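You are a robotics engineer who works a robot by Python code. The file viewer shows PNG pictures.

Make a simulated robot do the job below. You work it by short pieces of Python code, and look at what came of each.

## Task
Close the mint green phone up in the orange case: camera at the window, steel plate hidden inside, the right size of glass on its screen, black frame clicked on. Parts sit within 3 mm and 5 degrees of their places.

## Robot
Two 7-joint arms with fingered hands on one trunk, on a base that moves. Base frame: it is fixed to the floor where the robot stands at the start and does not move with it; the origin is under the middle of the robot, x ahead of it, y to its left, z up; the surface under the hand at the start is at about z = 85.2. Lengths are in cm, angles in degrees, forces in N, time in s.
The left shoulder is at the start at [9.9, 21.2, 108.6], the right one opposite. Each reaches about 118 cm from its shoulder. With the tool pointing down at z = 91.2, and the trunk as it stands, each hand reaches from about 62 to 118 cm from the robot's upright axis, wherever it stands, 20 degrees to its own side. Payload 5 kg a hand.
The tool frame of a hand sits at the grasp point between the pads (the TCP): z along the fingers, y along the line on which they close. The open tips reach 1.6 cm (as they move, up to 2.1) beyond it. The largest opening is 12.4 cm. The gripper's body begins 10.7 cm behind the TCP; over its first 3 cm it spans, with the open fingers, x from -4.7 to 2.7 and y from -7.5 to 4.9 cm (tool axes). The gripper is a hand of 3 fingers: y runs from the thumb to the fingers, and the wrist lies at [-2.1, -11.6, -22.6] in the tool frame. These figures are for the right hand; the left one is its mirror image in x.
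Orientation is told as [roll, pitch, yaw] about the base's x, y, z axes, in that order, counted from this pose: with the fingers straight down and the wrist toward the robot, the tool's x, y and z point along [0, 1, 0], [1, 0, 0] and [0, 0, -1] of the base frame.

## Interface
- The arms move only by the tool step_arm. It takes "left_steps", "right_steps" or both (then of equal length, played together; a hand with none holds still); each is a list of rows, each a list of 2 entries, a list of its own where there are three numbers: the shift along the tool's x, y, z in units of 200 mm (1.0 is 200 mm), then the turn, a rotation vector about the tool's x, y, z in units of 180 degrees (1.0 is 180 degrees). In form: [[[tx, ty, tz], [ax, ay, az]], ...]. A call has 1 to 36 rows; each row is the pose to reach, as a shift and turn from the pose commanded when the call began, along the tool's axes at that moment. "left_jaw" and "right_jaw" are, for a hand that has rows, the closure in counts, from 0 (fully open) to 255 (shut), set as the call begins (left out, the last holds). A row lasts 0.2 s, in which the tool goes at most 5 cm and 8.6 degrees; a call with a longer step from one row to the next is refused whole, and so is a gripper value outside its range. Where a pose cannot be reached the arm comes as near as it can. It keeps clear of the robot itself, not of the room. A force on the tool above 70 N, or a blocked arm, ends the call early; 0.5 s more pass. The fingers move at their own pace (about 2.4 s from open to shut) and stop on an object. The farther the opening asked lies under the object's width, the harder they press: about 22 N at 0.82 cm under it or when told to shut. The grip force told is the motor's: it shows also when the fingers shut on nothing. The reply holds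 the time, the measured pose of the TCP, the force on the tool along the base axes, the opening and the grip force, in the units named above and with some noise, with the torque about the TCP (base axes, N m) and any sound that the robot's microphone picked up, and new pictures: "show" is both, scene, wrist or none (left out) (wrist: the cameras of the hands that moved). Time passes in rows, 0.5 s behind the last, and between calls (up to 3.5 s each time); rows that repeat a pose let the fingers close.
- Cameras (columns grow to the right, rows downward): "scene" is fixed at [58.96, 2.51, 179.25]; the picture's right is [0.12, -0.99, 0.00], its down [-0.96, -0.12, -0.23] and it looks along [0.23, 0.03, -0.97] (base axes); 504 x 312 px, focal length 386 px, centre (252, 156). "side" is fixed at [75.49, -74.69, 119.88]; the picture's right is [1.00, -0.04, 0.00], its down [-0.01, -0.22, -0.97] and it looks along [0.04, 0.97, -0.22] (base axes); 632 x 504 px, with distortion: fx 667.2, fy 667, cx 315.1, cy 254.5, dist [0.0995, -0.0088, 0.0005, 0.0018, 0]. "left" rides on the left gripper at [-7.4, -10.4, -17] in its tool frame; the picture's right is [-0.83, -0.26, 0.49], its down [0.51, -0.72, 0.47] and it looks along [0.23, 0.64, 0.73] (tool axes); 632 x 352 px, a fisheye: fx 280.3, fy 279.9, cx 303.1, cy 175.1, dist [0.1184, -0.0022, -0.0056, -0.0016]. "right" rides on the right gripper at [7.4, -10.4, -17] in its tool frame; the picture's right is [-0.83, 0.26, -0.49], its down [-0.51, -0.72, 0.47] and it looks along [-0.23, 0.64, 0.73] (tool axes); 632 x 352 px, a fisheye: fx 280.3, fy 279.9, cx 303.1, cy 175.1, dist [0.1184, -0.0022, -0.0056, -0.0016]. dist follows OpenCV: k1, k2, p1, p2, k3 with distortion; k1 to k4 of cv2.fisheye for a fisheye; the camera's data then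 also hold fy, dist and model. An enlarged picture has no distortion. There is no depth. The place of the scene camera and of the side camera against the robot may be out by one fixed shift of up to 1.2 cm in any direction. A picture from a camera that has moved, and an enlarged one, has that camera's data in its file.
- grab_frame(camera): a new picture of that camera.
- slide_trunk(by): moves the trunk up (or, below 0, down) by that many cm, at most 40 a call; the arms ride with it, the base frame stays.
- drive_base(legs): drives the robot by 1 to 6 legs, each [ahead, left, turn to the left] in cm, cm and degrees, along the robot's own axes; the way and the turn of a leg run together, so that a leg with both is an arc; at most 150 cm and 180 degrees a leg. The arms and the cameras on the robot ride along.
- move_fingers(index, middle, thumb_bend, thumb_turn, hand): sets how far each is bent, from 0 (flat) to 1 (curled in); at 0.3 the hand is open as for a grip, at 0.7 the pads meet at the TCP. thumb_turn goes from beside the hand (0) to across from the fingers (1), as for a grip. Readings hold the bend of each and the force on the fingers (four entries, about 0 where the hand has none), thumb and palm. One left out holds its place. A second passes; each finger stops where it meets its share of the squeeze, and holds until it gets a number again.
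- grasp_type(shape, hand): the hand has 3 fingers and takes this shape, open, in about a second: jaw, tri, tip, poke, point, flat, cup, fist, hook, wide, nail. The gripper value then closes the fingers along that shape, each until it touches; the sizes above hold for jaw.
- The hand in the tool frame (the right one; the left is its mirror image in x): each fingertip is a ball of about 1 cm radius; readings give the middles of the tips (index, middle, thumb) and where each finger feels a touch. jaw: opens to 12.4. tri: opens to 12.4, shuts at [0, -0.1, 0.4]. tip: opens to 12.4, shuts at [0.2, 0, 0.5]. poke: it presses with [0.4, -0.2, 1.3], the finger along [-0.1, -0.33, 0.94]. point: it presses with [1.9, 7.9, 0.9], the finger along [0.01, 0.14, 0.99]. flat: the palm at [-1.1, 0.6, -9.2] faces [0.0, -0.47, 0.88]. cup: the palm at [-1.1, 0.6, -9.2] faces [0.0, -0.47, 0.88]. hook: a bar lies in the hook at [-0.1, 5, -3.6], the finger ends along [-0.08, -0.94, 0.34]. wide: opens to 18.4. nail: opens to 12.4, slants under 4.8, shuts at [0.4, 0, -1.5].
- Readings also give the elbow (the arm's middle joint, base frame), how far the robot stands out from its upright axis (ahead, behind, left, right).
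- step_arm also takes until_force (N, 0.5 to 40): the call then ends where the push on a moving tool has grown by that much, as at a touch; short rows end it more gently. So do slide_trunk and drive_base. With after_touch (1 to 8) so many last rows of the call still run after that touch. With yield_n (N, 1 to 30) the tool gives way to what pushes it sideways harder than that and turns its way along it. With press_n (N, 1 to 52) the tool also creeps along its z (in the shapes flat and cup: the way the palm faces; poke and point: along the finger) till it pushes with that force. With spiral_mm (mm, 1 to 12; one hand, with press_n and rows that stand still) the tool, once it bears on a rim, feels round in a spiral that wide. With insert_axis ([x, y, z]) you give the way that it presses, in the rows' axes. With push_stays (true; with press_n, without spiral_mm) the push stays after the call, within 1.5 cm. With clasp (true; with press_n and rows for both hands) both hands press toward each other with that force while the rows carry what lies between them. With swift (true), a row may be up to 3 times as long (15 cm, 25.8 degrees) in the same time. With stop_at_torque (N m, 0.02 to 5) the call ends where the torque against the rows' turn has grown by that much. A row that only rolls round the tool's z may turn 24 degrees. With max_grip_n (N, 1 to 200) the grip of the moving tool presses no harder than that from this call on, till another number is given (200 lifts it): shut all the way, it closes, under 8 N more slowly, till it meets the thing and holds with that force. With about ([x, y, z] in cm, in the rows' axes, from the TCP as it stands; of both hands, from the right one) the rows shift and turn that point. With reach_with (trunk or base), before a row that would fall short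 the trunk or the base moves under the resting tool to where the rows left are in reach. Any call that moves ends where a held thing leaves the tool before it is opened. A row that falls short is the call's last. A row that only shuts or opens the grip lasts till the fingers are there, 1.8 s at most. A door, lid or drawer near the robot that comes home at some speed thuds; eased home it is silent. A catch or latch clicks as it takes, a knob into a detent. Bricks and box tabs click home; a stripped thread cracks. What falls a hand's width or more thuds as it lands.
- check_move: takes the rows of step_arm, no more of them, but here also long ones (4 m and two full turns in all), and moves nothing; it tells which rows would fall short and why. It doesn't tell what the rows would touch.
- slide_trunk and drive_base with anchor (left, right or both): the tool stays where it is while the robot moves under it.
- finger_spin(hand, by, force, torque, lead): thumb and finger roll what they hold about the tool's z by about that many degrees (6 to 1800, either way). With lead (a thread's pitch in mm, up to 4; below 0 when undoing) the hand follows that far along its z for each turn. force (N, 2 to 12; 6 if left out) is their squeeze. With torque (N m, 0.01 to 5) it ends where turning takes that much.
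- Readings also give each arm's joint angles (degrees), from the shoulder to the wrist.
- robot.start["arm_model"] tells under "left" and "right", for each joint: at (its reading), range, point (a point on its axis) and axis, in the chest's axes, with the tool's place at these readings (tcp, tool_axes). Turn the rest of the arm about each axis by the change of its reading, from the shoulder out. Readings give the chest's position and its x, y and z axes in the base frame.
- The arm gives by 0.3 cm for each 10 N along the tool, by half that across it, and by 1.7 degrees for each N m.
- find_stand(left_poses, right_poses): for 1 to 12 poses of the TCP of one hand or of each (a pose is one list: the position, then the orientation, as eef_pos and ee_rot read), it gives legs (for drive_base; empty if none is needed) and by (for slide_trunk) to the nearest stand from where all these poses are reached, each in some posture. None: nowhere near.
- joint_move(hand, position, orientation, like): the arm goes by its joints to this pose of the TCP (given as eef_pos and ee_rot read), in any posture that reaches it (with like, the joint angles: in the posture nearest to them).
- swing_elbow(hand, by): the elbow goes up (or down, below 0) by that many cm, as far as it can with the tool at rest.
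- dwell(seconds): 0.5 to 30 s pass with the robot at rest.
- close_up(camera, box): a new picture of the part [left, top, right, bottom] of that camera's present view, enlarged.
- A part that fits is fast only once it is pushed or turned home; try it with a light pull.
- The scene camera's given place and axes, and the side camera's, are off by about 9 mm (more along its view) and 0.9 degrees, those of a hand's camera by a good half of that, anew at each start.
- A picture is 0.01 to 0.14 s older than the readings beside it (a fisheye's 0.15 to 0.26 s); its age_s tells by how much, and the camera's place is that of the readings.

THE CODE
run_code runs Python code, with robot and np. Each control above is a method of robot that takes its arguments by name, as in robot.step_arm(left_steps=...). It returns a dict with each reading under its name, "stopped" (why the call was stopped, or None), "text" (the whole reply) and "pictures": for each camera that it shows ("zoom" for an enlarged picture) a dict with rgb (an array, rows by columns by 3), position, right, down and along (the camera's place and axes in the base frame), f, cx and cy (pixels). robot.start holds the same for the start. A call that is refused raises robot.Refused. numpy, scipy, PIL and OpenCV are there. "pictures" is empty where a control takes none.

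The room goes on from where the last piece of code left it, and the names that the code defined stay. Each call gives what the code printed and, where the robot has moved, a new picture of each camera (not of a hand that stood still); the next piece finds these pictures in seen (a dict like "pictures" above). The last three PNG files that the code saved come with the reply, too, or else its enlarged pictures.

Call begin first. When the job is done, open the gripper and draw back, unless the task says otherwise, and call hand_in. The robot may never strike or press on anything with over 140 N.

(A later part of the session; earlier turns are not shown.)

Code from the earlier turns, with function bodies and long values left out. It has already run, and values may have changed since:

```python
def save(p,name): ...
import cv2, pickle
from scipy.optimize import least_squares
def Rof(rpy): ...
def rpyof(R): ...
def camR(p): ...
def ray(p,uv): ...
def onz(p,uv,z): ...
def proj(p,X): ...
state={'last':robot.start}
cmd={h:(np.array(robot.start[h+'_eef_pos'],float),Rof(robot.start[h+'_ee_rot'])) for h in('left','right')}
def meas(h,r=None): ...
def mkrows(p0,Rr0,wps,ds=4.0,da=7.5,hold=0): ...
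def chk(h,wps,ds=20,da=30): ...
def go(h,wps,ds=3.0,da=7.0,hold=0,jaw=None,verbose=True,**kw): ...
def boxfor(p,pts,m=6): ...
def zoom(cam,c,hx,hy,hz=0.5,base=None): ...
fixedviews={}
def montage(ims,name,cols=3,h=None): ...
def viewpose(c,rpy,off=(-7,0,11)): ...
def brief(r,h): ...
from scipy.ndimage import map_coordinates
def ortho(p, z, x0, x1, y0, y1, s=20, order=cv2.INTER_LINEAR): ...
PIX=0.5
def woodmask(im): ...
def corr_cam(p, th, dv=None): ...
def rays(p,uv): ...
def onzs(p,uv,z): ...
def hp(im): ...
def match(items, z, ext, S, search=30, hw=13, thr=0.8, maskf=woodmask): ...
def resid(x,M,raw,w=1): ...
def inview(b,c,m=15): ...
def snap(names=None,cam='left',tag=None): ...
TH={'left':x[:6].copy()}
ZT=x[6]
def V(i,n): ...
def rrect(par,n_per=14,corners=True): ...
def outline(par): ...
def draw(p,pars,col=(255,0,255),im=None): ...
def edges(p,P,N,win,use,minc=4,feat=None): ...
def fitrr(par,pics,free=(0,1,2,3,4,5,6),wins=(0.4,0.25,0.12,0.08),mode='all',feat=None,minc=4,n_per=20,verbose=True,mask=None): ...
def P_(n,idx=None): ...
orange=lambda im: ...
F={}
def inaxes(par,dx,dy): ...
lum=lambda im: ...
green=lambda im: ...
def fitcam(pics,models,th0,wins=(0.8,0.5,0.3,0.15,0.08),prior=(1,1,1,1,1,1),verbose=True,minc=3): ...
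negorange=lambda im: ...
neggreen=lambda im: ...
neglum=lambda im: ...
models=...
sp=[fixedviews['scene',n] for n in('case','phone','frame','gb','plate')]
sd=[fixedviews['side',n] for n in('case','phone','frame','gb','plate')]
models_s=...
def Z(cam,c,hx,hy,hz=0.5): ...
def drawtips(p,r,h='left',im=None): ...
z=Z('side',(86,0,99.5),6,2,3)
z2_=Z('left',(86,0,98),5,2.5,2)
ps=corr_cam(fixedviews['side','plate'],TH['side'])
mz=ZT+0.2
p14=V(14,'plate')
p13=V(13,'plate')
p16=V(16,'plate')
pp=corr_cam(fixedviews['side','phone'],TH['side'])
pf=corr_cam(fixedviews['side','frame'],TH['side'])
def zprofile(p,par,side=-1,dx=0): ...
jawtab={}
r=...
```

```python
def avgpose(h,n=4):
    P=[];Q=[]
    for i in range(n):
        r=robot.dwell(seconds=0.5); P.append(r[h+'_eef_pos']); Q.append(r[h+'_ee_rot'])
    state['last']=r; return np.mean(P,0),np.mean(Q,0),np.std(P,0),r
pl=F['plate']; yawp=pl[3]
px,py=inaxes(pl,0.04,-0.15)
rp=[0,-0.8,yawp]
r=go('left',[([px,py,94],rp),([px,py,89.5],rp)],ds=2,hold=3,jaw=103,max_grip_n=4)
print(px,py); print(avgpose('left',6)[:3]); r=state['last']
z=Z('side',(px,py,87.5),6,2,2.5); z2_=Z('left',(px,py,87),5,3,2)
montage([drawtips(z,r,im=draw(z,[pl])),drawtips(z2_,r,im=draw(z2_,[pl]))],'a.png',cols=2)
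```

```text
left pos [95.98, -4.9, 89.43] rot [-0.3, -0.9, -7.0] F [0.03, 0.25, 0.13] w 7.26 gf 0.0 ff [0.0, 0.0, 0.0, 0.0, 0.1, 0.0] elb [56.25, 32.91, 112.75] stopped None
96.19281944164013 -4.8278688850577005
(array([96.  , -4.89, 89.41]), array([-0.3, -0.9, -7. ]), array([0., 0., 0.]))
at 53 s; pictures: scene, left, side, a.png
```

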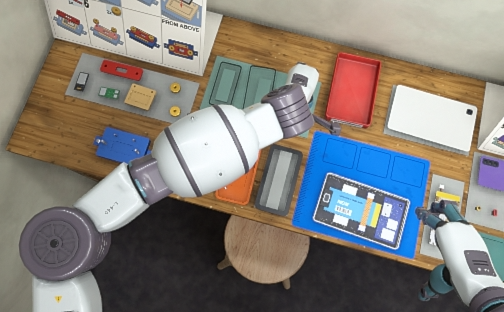

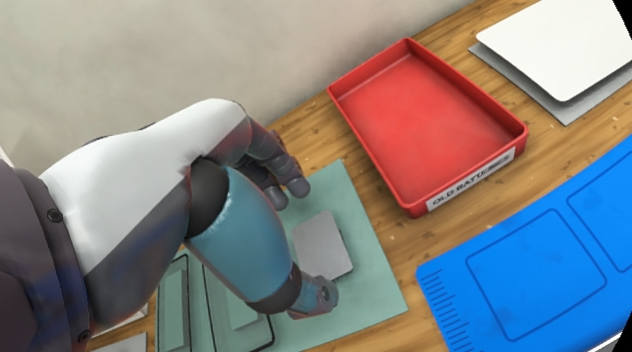

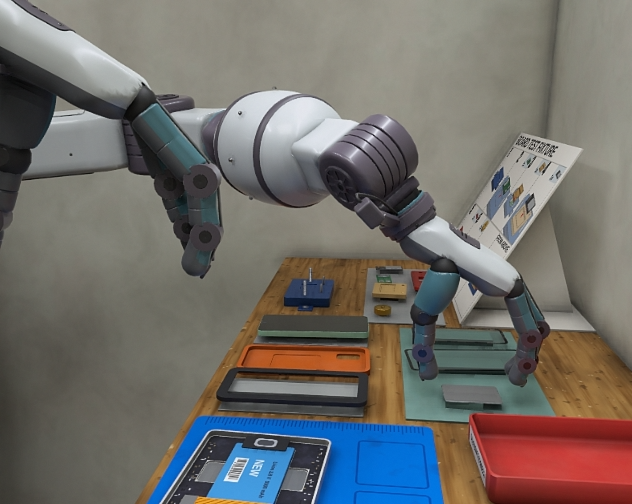

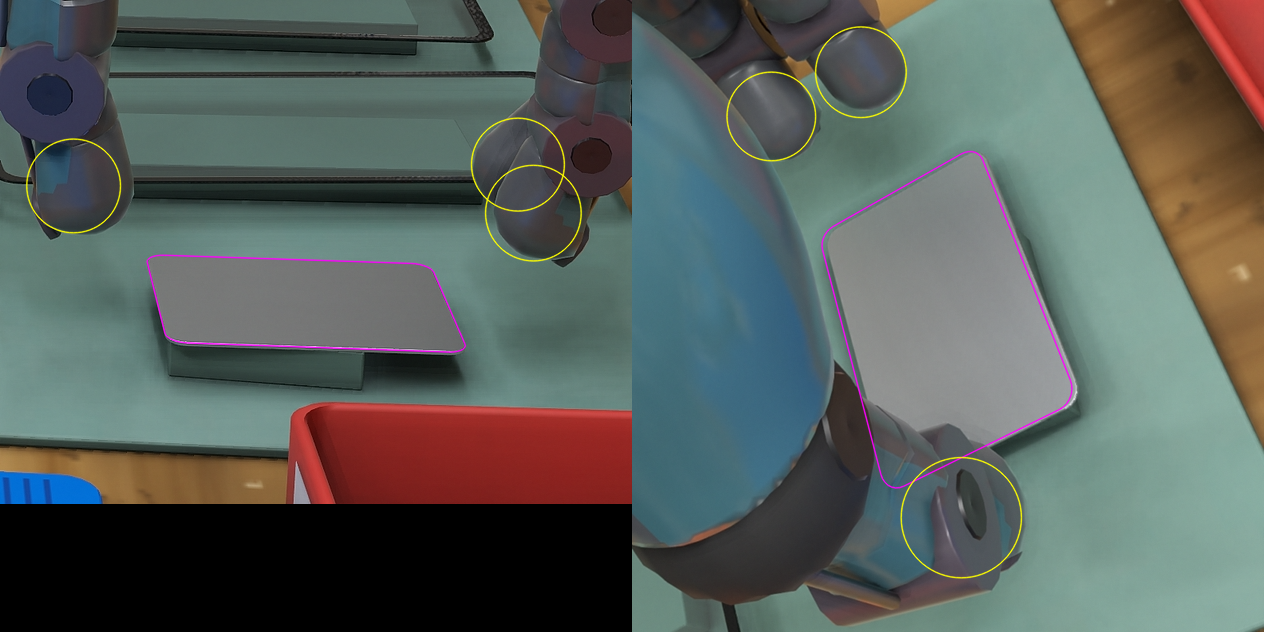

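```python
r=go('left',[([px-0.03,py,87.6],rp)],ds=0.6,hold=1)
r=go('left',[([px-0.03,py,86.85],rp)],ds=0.08,hold=3,until_force=2)
print(r['text'])
def look(c,hx=6,hy=3,pars=(),name='a.png',tips=True,cams=('side','left')):
    r=state['last']; out=[]; ims=[]
    for cam in cams:
        z=Z(cam,c,hx,hy if cam!='side' else min(hy,3),1.5); out.append(z)
        im=draw(z,list(pars)); ims.append(drawtips(z,r,im=im) if tips else im)
    montage(ims,name,cols=len(ims)); return out
zz=look((px,py,86.5),pars=[pl])
```

```text
left pos [95.98, -4.92, 87.48] rot [-0.3, -0.9, -7.0] F [0.7, 0.5, 1.0] w 7.26 gf 0.2 ff [0.1, 0.1, 0.0, 0.0, 0.0, 0.0] elb [56.38, 32.71, 111.91] stopped None
left pos [96.22, -4.92, 86.84] rot [-0.3, -0.8, -7.0] F [1.0, 0.0, 0.5] w 7.31 gf 0.0 ff [0.0, 0.0, 0.0, 0.0, 0.4, 0.0] elb [56.34, 32.51, 111.41] stopped stopped in row 11 (left hand): the force on the tool changed by as much as was asked; the commanded pose now lies on the row's line, as far along as the tool got
   > left_touch: [-, -, [-0.45, -5.45, 1.68]]
time_s: 57.2
left_eef_pos: [96.22, -4.92, 86.84]
left_ee_rot: [-0.3, -0.8, -7.0]
left_force: [1.0, 0.0, 0.5]
left_moment: [0.01, 0.01, 0.0]
left_grip_width: 7.31
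left_gripper_force: 0.0
left_shape: jaw
left_bend: [0.46, 0.46, 0.46, 1.0]
left_finger forces: [0.0, 0.0, 0.0, 0.0, 0.4, 0.0]
left_fingertips: [[-0.78, 4.61, 0.58], [1.55, 4.75, 0.46], [-0.04, -4.84, 0.48]]
left_touch: [-, -, [-0.45, -5.45, 1.68]]
left_joint angles: [130.2, 18.3, -95.8, 73.8, 64.3, -62.9, 56.5]
left_elbow: [56.34, 32.51, 111.41]
right_eef_pos: [62.29, -28.63, 108.57]
right_ee_rot: [0.0, 0.0, 0.0]
right_force: [0.1, 0.1, 1.1]
right_moment: [-0.01, 0.03, 0.01]
right_grip_width: 12.39
right_gripper_force: 0.1
right_shape: jaw
right_bend: [0.3, 0.3, 0.3, 0.97]
right_finger forces: [0.1, 0.1, 0.0, 0.1, 0.1, 0.0]
right_fingertips: [[0.89, 7.13, 0.37], [-1.57, 7.16, 0.45], [-0.01, -7.2, 0.22]]
right_joint angles: [105.9, 58.5, -30.7, 126.9, -108.2, 110.0, -129.5]
right_elbow: [36.12, -61.01, 102.25]
left joints allow a turn about the tool's z of: [90.0, -100.0]
trunk travel left (down, up): [-27.5, 28.9]
robot x, y, heading: [-0.11, 0.13, -0.2]
stands out: [104.9, 29.7, 41.3, 70.6]
chest position: [8.28, 0.03, 109.77]
chest axes: [[0.8073, 0.0, -0.5902], [0.0, 1.0, 0.0], [0.5902, 0.0, 0.8073]]
stopped in row 11 (left hand): the force on the tool changed by as much as was asked; the commanded pose now lies on the row's line, as far along as the tool got
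at 57 s; pictures: scene, left, side, a.png
```

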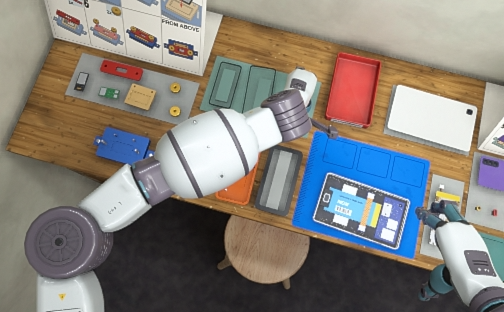

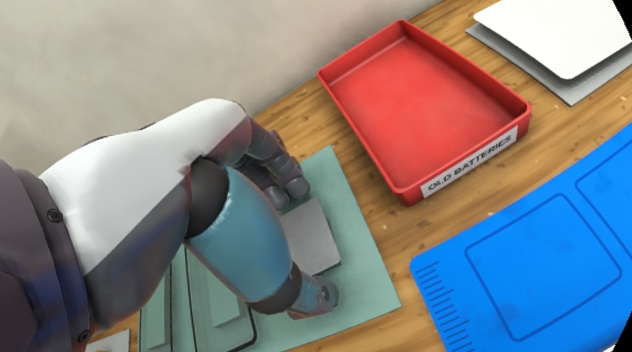

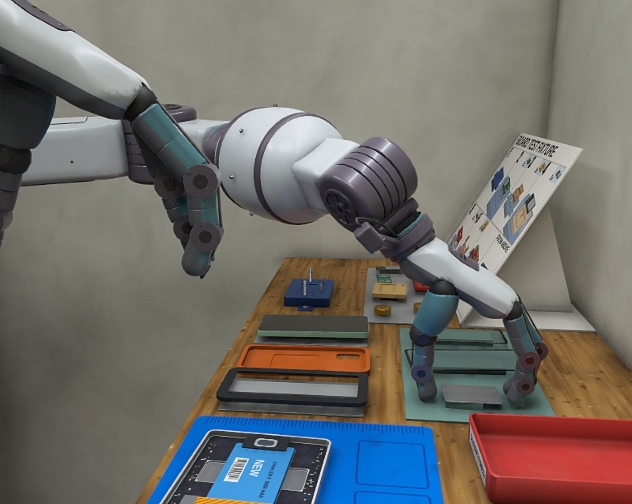

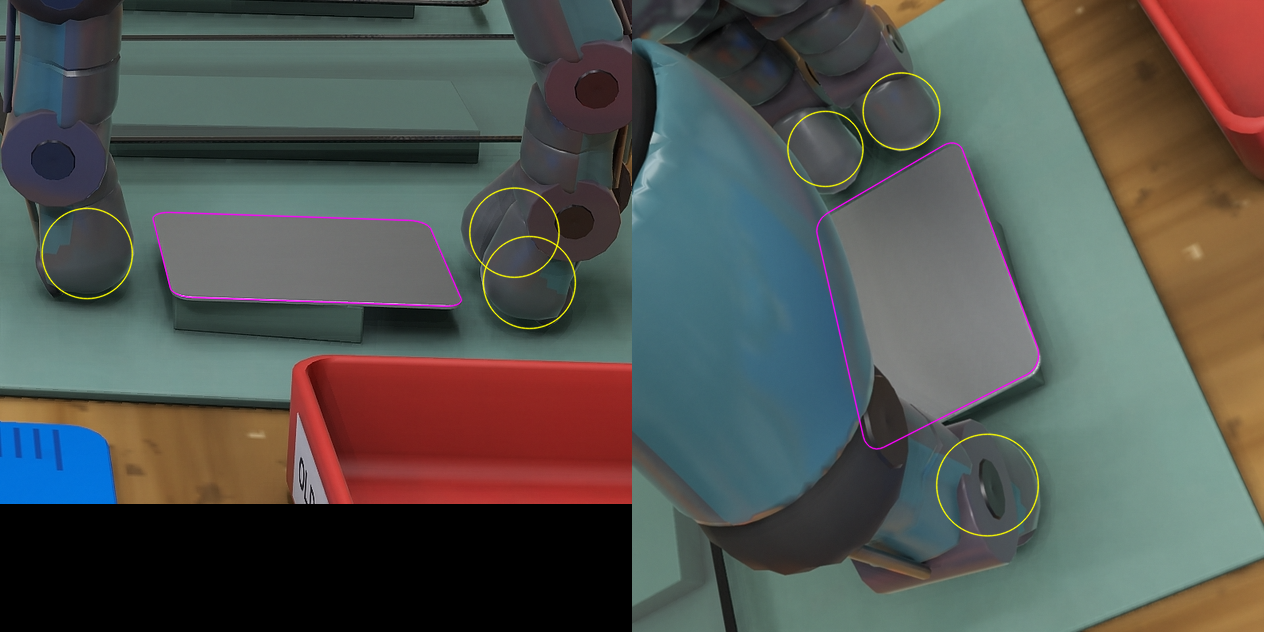

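```python
cmd['left']=(np.array([px-0.03,py,86.84]),Rof(rp))
def go(h,wps,ds=3.0,da=7.0,hold=0,jaw=None,verbose=True,**kw):
    p0,Rr0=cmd[h]
    W=[(np.array(p,float),Rof(o) if np.ndim(o)==1 else o) for p,o in wps]
    rows=mkrows(p0,Rr0,W,ds,da,hold)
    assert len(rows)<=36,len(rows)
    a={h+'_steps':rows}; a.update(kw)
    if jaw is not None: a[h+'_jaw']=int(jaw)
    r=robot.step_arm(**a); state['last']=r
    if r['stopped'] and "row's line" in r['stopped'] and len(W)==1:
        d=W[0][0]-p0; t=(meas(h,r)[0]-p0)@d/(d@d); cmd[h]=(p0+t*d,W[0][1])
    elif r['stopped'] or 'press_n' in kw or 'yield_n' in kw or 'short' in r['text']: cmd[h]=meas(h,r); print('   (cmd reset to measured)')
    else: cmd[h]=W[-1]
    if verbose: brief(r,h)
    return r
r=go('left',[([px-0.03,py,86.94],rp)],hold=2)
r=go('left',[cmd['left']],hold=9,jaw=145,max_grip_n=4)
print(r['left_fingertips'])
zz=look((px,py,86.5),pars=[pl])
```

```text
left pos [96.17, -4.94, 87.08] rot [-0.3, -0.9, -7.0] F [-0.3, -0.45, 0.31] w 7.37 gf 0.1 ff [0.0, 0.0, 0.0, 0.1, 0.0, 0.1] elb [56.2, 33.07, 111.57] stopped None
left pos [96.11, -4.89, 87.13] rot [-0.3, -0.9, -7.0] F [0.26, -0.1, 1.04] w 5.65 gf 3.6 ff [2.1, 1.6, 0.0, 0.0, 3.3, 0.0] elb [56.22, 32.98, 111.48] stopped None
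   > left_touch: [[-0.78, 2.99, 0.91], [1.53, 3.07, 0.92], [0.0, -3.19, 0.79]]
[[-0.84, 3.68, 0.45], [1.45, 3.7, 0.53], [-0.04, -3.98, 0.38]]
at 61 s; pictures: scene, left, side, a.png
```

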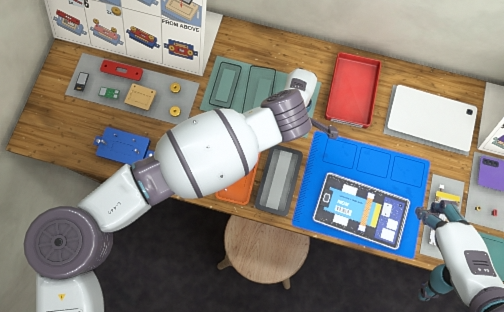

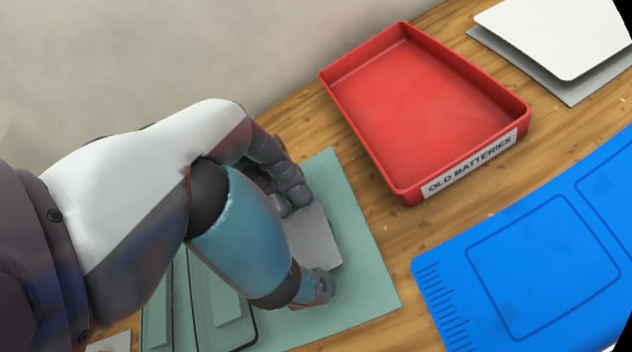

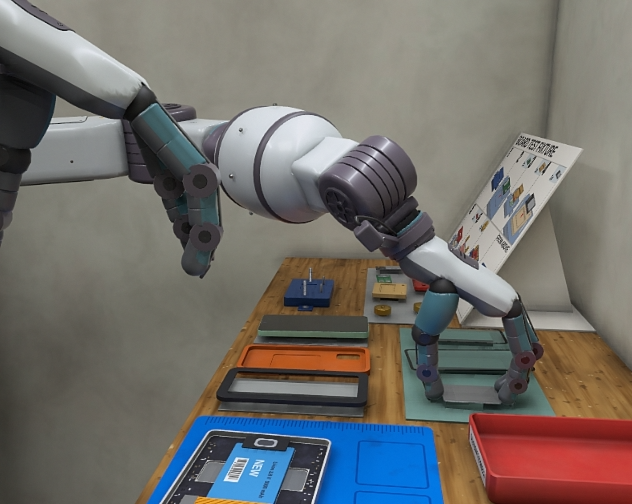

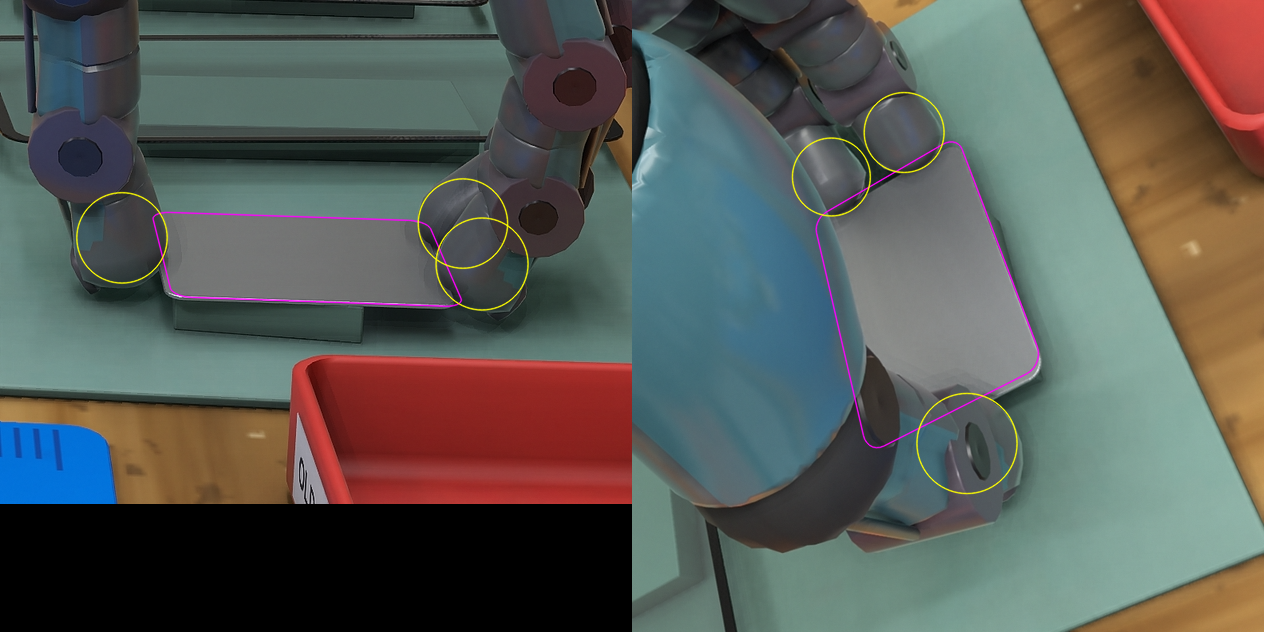

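```python
r=go('left',[([px-0.03,py,87.5],rp)],ds=0.2,hold=3)
for i in range(3):
    r=robot.dwell(seconds=2); state['last']=r; brief(r,'left')
zz=look((px,py,86.8),pars=[pl],tips=False)
```

```text
(cmd reset to measured)
left pos [96.03, -5.0, 87.63] rot [-0.3, -0.9, -7.0] F [-0.16, -0.01, 0.63] w 5.31 gf 0.1 ff [0.1, 0.0, 0.0, 0.1, 0.0, 0.0] elb [56.41, 32.99, 111.98] stopped stopped in row 6 (left hand): the held thing left the tool; the commanded pose is now the measured one
   > stopped in row 6 (left hand): the held thing left the tool; the commanded pose is now the measured one
left pos [96.03, -5.0, 87.63] rot [-0.3, -0.9, -7.0] F [0.1, -0.07, 0.26] w 5.31 gf 0.0 ff [0.0, 0.0, 0.0, 0.0, 0.1, 0.1] elb [56.41, 32.99, 111.98] stopped None
left pos [96.03, -5.0, 87.63] rot [-0.3, -0.9, -7.0] F [-0.19, 0.03, -0.06] w 5.31 gf 0.0 ff [0.1, 0.0, 0.1, 0.1, 0.0, 0.0] elb [56.41, 32.99, 111.98] stopped None
left pos [96.03, -5.0, 87.63] rot [-0.3, -0.9, -7.0] F [0.17, -0.16, 0.04] w 5.31 gf 0.2 ff [0.1, 0.1, 0.0, 0.0, 0.1, 0.0] elb [56.41, 32.99, 111.98] stopped None
at 69 s; pictures: scene, left, side, a.png
```

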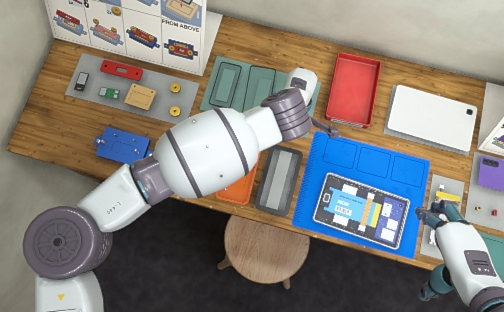

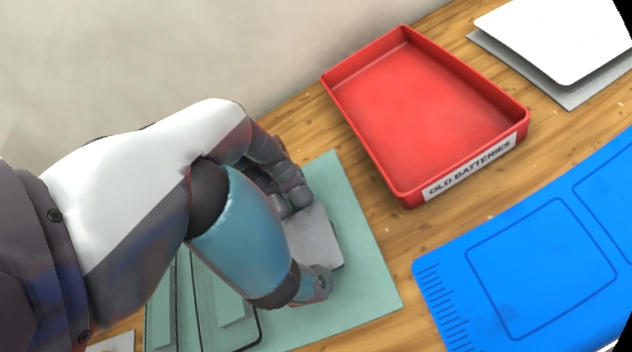

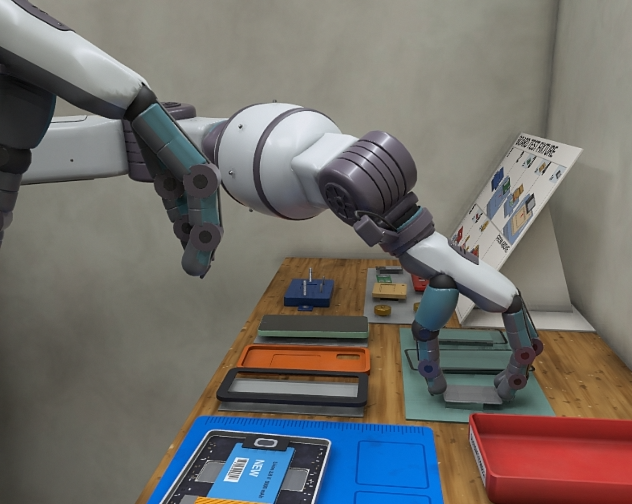

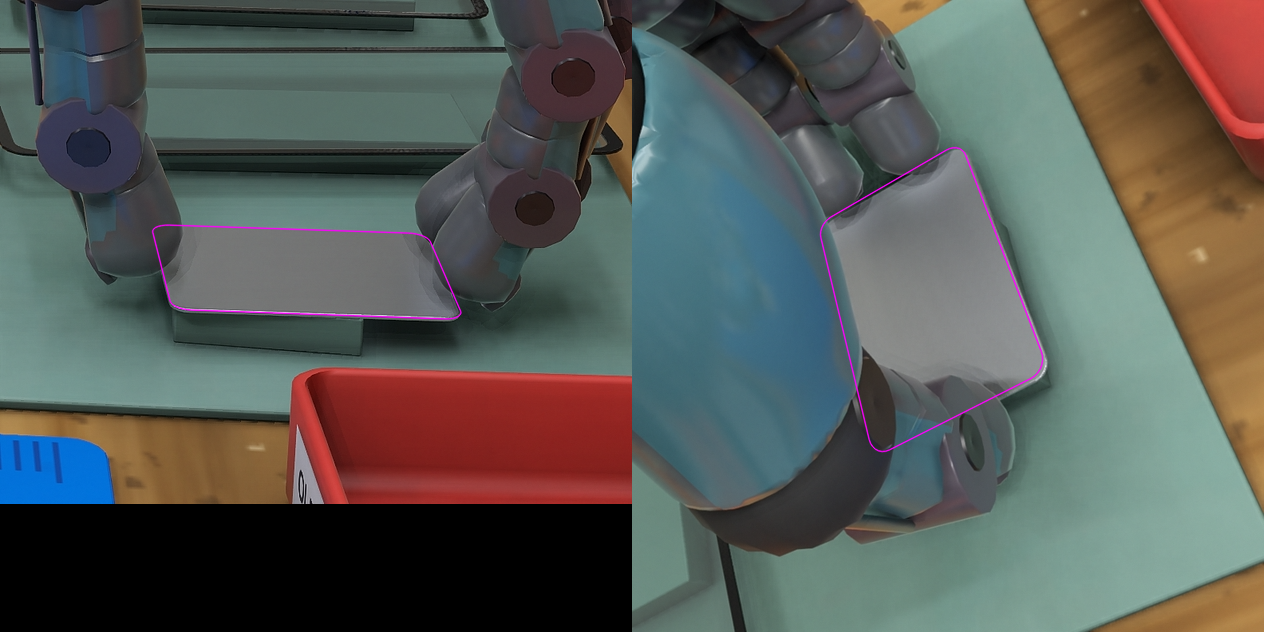

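```python
r=go('left',[([px-0.08,py,87.6],rp)],hold=4,jaw=108)
r=go('left',[([px-0.08,py,86.6],rp)],ds=0.08,until_force=2)
print(cmd['left'][0], r['left_fingertips'])
r=go('left',[cmd['left']],hold=9,jaw=145,max_grip_n=4)
print(r['left_fingertips'])
zz=look((px,py,86.5),pars=[pl],tips=False)
```

```text
left pos [96.01, -4.74, 87.69] rot [-0.1, -0.8, -6.7] F [-0.01, -0.19, -0.09] w 6.83 gf 0.2 ff [0.0, 0.0, 0.0, 0.0, 0.0, 0.0] elb [56.41, 32.99, 111.98] stopped None
left pos [96.17, -4.67, 86.92] rot [0.0, -0.8, -6.7] F [0.1, -0.6, 0.3] w 7.02 gf 0.1 ff [0.0, 0.0, 0.0, 0.1, 0.3, 0.2] elb [56.43, 32.66, 111.33] stopped stopped in row 12 (left hand): the force on the tool changed by as much as was asked; the commanded pose now lies on the row's line, as far along as the tool got
[96.11 -4.83 86.92] [[-0.81, 4.49, 0.5], [1.51, 4.51, 0.59], [-0.06, -4.71, 0.33]]
left pos [96.1, -4.94, 86.94] rot [0.0, -0.8, -6.7] F [-0.21, 0.03, 1.33] w 5.69 gf 3.4 ff [2.7, 1.1, 0.0, 0.1, 3.7, 0.1] elb [56.43, 32.66, 111.33] stopped None
   > left_touch: [[-0.81, 3.0, 0.68], [1.65, 3.01, 0.71], [0.0, -3.16, 0.53]]
[[-0.76, 3.79, 0.5], [1.58, 3.72, 0.56], [0.01, -4.03, 0.41]]
at 75 s; pictures: scene, left, side, a.png
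```

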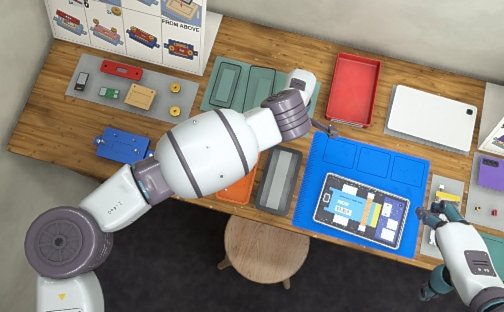

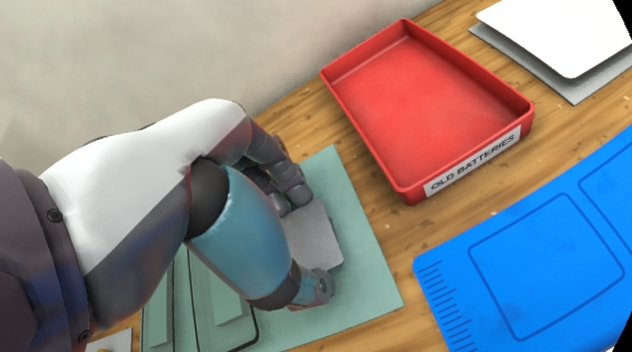

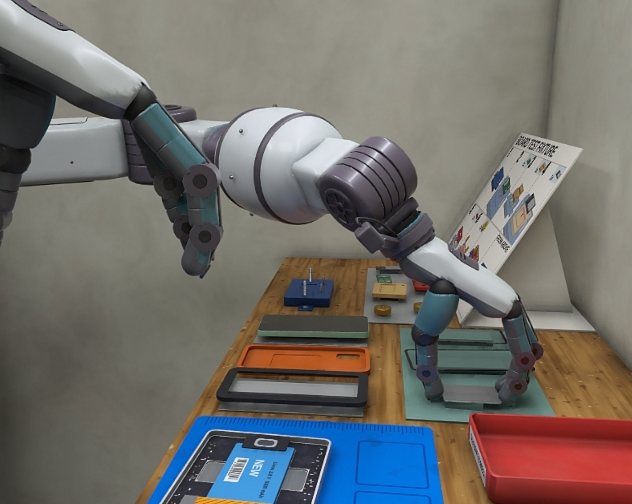

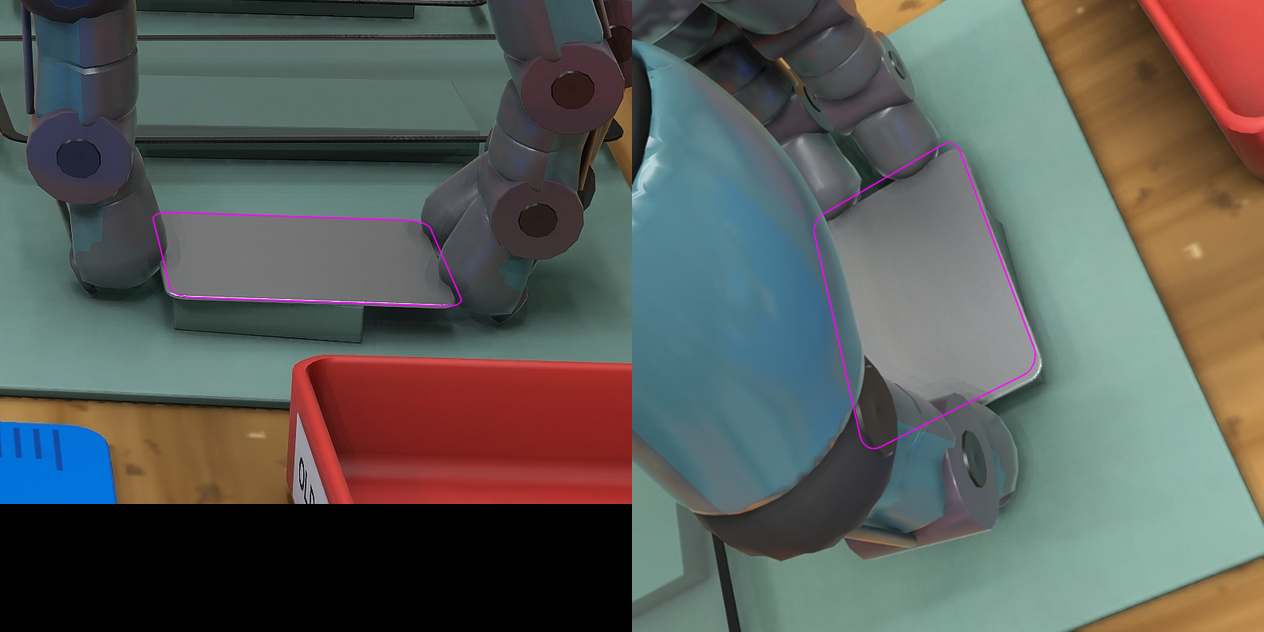

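```python
r=go('left',[([px-0.08,py,87.4],rp)],ds=0.2,hold=3)
for i in range(3):
    r=robot.dwell(seconds=2); state['last']=r; brief(r,'left')
zz=look((px,py,86.8),pars=[pl],tips=False)
```

```text
left pos [95.95, -4.82, 87.41] rot [-0.1, -0.8, -6.7] F [0.06, 0.1, 2.28] w 5.22 gf 0.3 ff [0.8, 0.6, 0.1, 0.0, 0.9, 0.0] elb [56.3, 32.72, 111.72] stopped None
   > left_touch: [[-0.78, 3.07, 1.11], [1.59, 2.99, 1.16], [-0.02, -3.2, 1.14]]
left pos [95.95, -4.82, 87.38] rot [0.0, -0.9, -6.7] F [0.37, -0.04, 2.2] w 5.32 gf 0.2 ff [0.6, 0.8, 0.0, 0.0, 0.5, 0.1] elb [56.3, 32.72, 111.72] stopped None
   > left_touch: [[-0.83, 3.08, 1.19], [1.61, 3.02, 1.21], [-0.01, -3.21, 1.12]]
left pos [95.95, -4.82, 87.38] rot [0.0, -0.9, -6.7] F [0.39, -0.21, 2.16] w 5.32 gf 0.2 ff [0.7, 0.8, 0.0, 0.1, 0.5, 0.0] elb [56.3, 32.72, 111.72] stopped None
   > left_touch: [[-0.88, 3.07, 1.17], [1.62, 2.99, 1.23], [-0.06, -3.23, 1.1]]
left pos [95.95, -4.82, 87.38] rot [0.0, -0.9, -6.7] F [0.14, -0.18, 1.85] w 5.29 gf 0.3 ff [0.7, 0.7, 0.1, 0.1, 0.6, 0.0] elb [56.3, 32.72, 111.72] stopped None
   > left_touch: [[-0.77, 3.06, 1.23], [1.6, 3.01, 1.15], [-0.03, -3.26, 1.13]]
at 83 s; pictures: scene, left, side, a.png
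```

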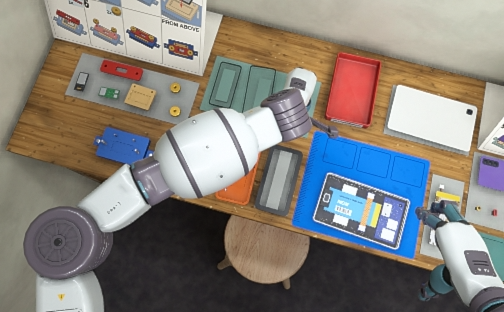

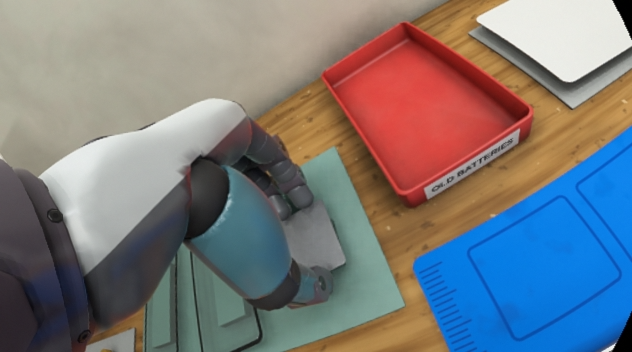

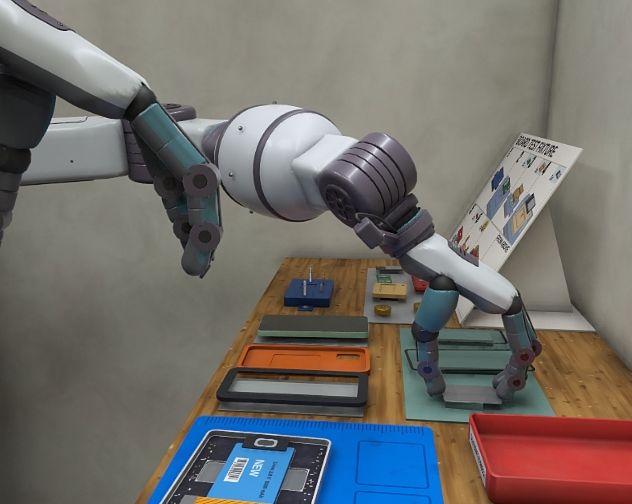

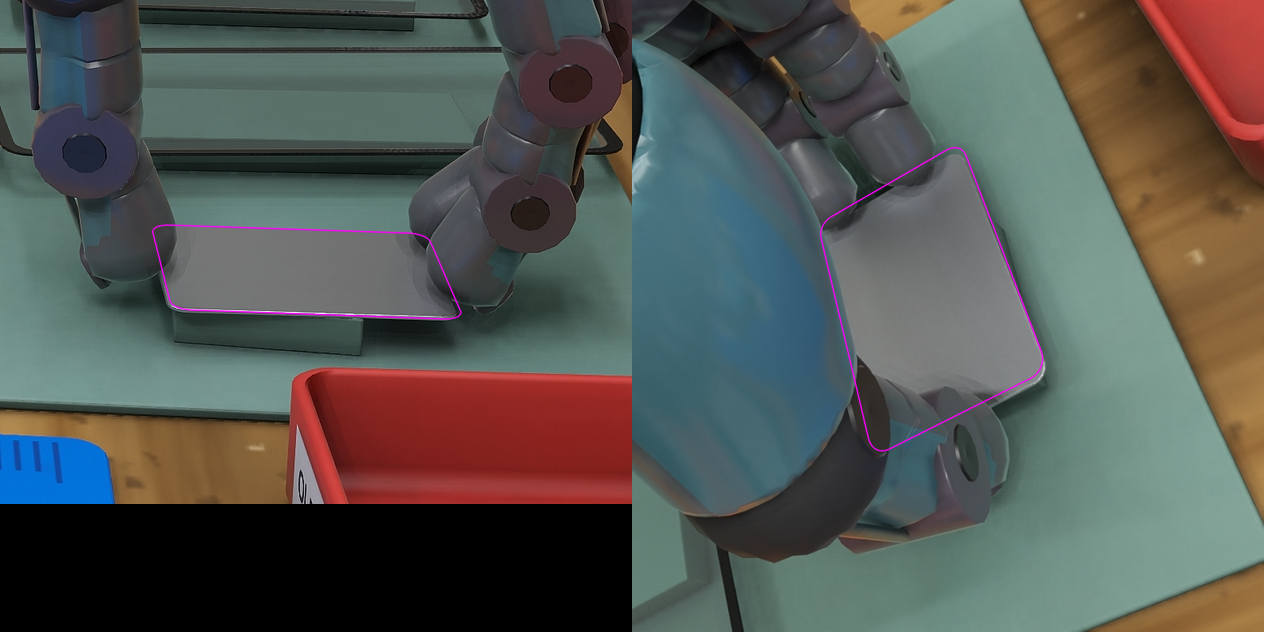

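```python
r=go('left',[([px-0.08,py,87.5],rp)],hold=4,jaw=105)
r=go('left',[([px,py,92],rp),([80,-12,106],[0,0,0])],ds=3,hold=2)
def shape(s,h='left'):
    r=robot.grasp_type(shape=s,hand=h); state['last']=r; return r
r=shape('nail'); print(r['left_grip_width'],r['left_fingertips'],r['left_bend'])
ims=[]
for j in (90,110,125,140,160,175):
    r=go('left',[cmd['left']],hold=5,jaw=j,verbose=False,max_grip_n=4); print(j,r['left_grip_width'],r['left_fingertips'],r['left_bend'])
    z=Z('side',(80,-12,107),6,0.5,3); ims.append(drawtips(z,r))
montage(ims,'a.png')
```

```text
left pos [95.99, -4.81, 87.4] rot [0.0, -0.8, -6.7] F [-0.06, -0.07, 0.37] w 6.97 gf 0.1 ff [0.1, 0.1, 0.0, 0.1, 0.0, 0.1] elb [56.3, 32.72, 111.72] stopped None
left pos [80.01, -11.75, 105.96] rot [0.3, -0.1, 0.2] F [-0.49, 0.11, 0.08] w 7.0 gf 0.0 ff [0.0, 0.1, 0.0, 0.0, 0.1, 0.0] elb [54.13, 31.98, 122.96] stopped None
11.69 [[0.0, 7.05, 0.36], [1.28, -0.38, -5.48], [-0.06, -7.19, 0.25]] [0.31, 0.92, 0.3, 0.97]
90 7.96 [[0.0, 4.89, 0.48], [1.29, -0.44, -5.62], [-0.03, -4.98, 0.39]] [0.44, 0.93, 0.44, 0.99]
110 7.1 [[0.04, 4.49, 0.41], [1.3, -0.51, -5.72], [0.06, -4.57, 0.38]] [0.47, 0.93, 0.5, 1.0]
125 6.37 [[-0.04, 4.12, -0.23], [1.11, -0.41, -5.68], [-0.11, -4.19, -0.39]] [0.52, 0.93, 0.47, 1.0]
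140 5.58 [[-0.2, 3.7, -0.92], [1.27, -0.54, -5.69], [-0.16, -3.9, -0.93]] [0.58, 0.93, 0.43, 1.0]
160 4.55 [[-0.27, 3.32, -1.45], [1.34, -0.44, -5.69], [-0.19, -3.41, -1.6]] [0.65, 0.93, 0.45, 1.0]
175 3.99 [[-0.35, 3.03, -1.51], [1.29, -0.35, -5.59], [-0.24, -3.02, -1.76]] [0.69, 0.93, 0.5, 1.0]
at 100 s; pictures: scene, left, side, a.png
```

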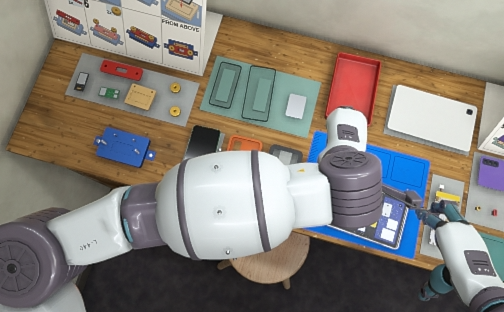

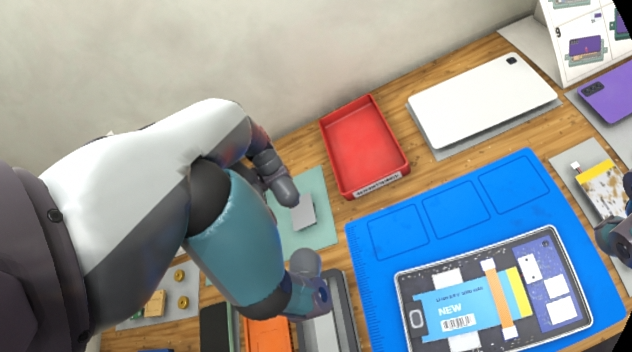

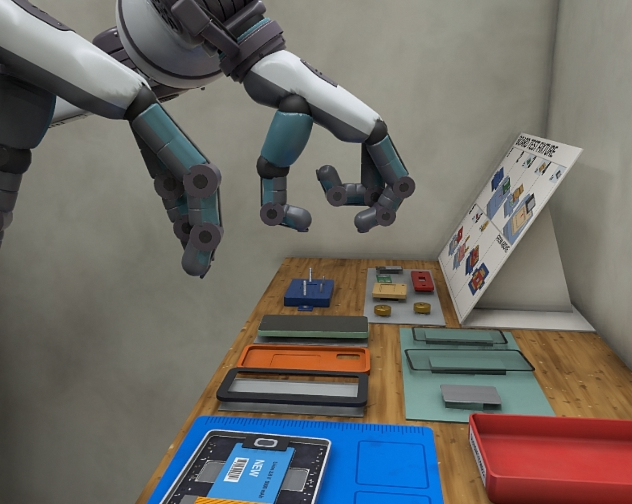

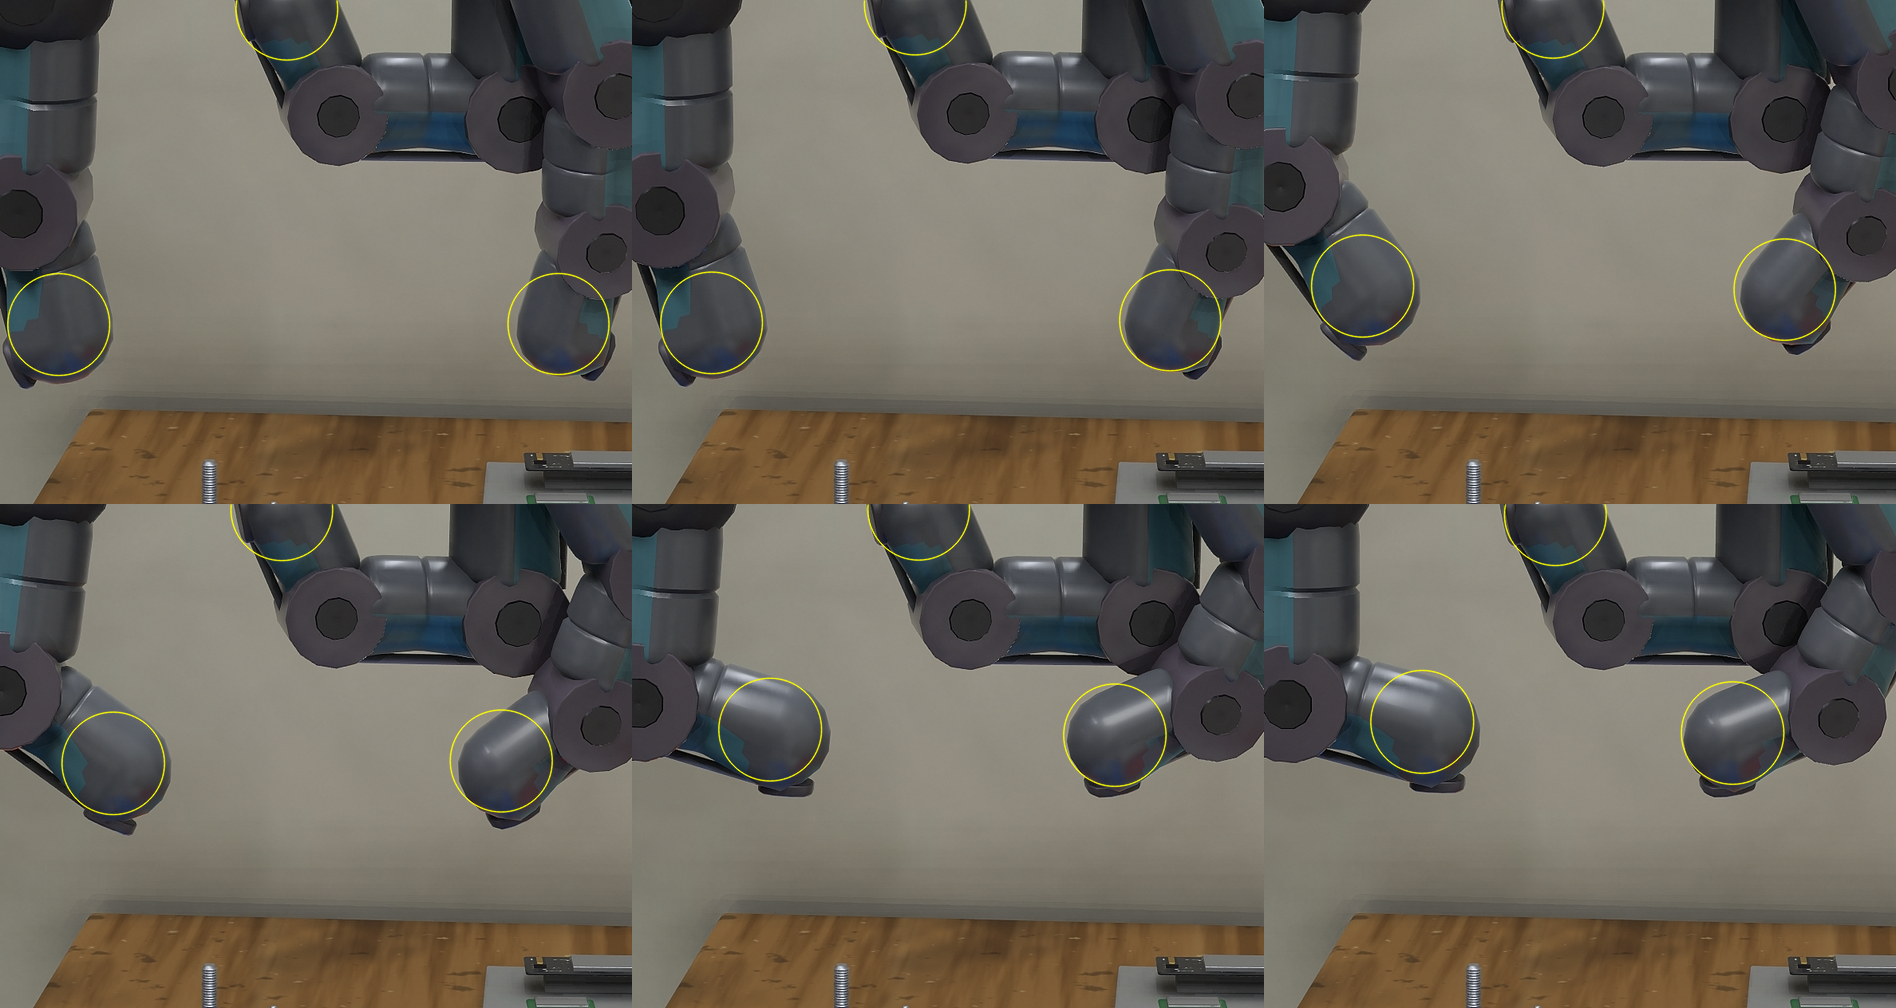

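```python
r=go('left',[([78,-12,118.5],[0,0,-2])],hold=3)
def toolortho(p,pos,R,y0,y1,z0,z1,s=60,x=0,grid=True):
    ys=y0+(np.arange(int((y1-y0)*s))+.5)/s; zs=z0+(np.arange(int((z1-z0)*s))+.5)/s
    Zz,Y=np.meshgrid(zs,ys,indexing='ij'); P=pos+np.c_[np.full(Y.size,x),Y.ravel(),Zz.ravel()]@R.T
    uv=proj(p,P).reshape(Y.shape+(2,)).astype(np.float32)-PIX
    im=cv2.remap(np.ascontiguousarray(p['rgb']),uv[...,0],uv[...,1],cv2.INTER_CUBIC)
    im=np.clip(im.astype(float)*1.5,0,255).astype(np.uint8)
    if grid:
        o=im.copy()
        for y in np.arange(np.ceil(y0*2)/2,y1,0.5): cv2.line(o,(int((y-y0)*s),0),(int((y-y0)*s),o.shape[0]),(255,255,0) if y==round(y) else (0,255,255),1)
        for z in np.arange(np.ceil(z0*2)/2,z1,0.5): cv2.line(o,(0,int((z-z0)*s)),(o.shape[1],int((z-z0)*s)),(255,255,0) if z==round(z) else (0,255,255),1)
        im=(0.7*im+0.3*o).astype(np.uint8)
        for y in range(int(np.ceil(y0)),int(y1)+1): cv2.putText(im,str(y),(int((y-y0)*s)+2,im.shape[0]-4),0,0.5,(255,255,255),1)
        for z in range(int(np.ceil(z0)),int(z1)+1): cv2.putText(im,str(z),(int((0-y0)*s)+2,int((z-z0)*s)-2),0,0.5,(255,255,255),1)
    return im
prof={}; ims=[]
for j in (125,133,141,149,157,165,180,195):
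    r=go('left',[cmd['left']],hold=5,jaw=j,verbose=False); print(j,r['left_grip_width'],r['left_fingertips'],r['left_eef_pos'])
    z=Z('side',(78,-12,119.3),4.7,0.1,2); prof[j]=(z,r)
    im=toolortho(z,*cmd['left'],-5.6,5.6,-2.6,1.6,s=80); cv2.putText(im,'jaw %d'%j,(380,20),0,0.7,(255,0,0),2); ims.append(im)
montage(ims,'a.png',cols=2)
```

```text
left pos [77.94, -11.96, 118.47] rot [0.3, -0.2, -1.8] F [-0.1, 0.04, 0.54] w 3.99 gf 0.1 ff [0.1, 0.0, 0.1, 0.1, 0.0, 0.0] elb [52.28, 30.98, 128.97] stopped None
125 6.28 [[-0.14, 4.14, -0.27], [1.29, -0.35, -5.59], [-0.06, -4.4, -0.29]] [77.91, -11.96, 118.48]
133 5.95 [[-0.11, 3.88, -0.49], [1.28, -0.46, -5.72], [-0.18, -3.98, -0.7]] [77.91, -11.96, 118.48]
141 5.54 [[-0.16, 3.65, -0.8], [1.28, -0.46, -5.72], [-0.14, -3.88, -0.99]] [77.91, -11.96, 118.48]
149 5.15 [[-0.2, 3.63, -1.23], [1.31, -0.45, -5.61], [-0.2, -3.79, -1.32]] [77.91, -11.96, 118.48]
157 4.78 [[-0.31, 3.33, -1.48], [1.3, -0.43, -5.81], [-0.29, -3.42, -1.74]] [77.91, -11.96, 118.48]
165 4.51 [[-0.25, 3.2, -1.52], [1.3, -0.45, -5.74], [-0.31, -3.35, -1.73]] [77.91, -11.96, 118.48]
180 3.68 [[-0.42, 2.8, -1.37], [1.3, -0.45, -5.74], [-0.31, -2.94, -1.7]] [77.91, -11.96, 118.48]
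195 2.96 [[-0.45, 2.43, -1.55], [1.26, -0.52, -5.7], [-0.31, -2.57, -1.66]] [77.91, -11.96, 118.48]
at 115 s; pictures: scene, left, side, a.png
```

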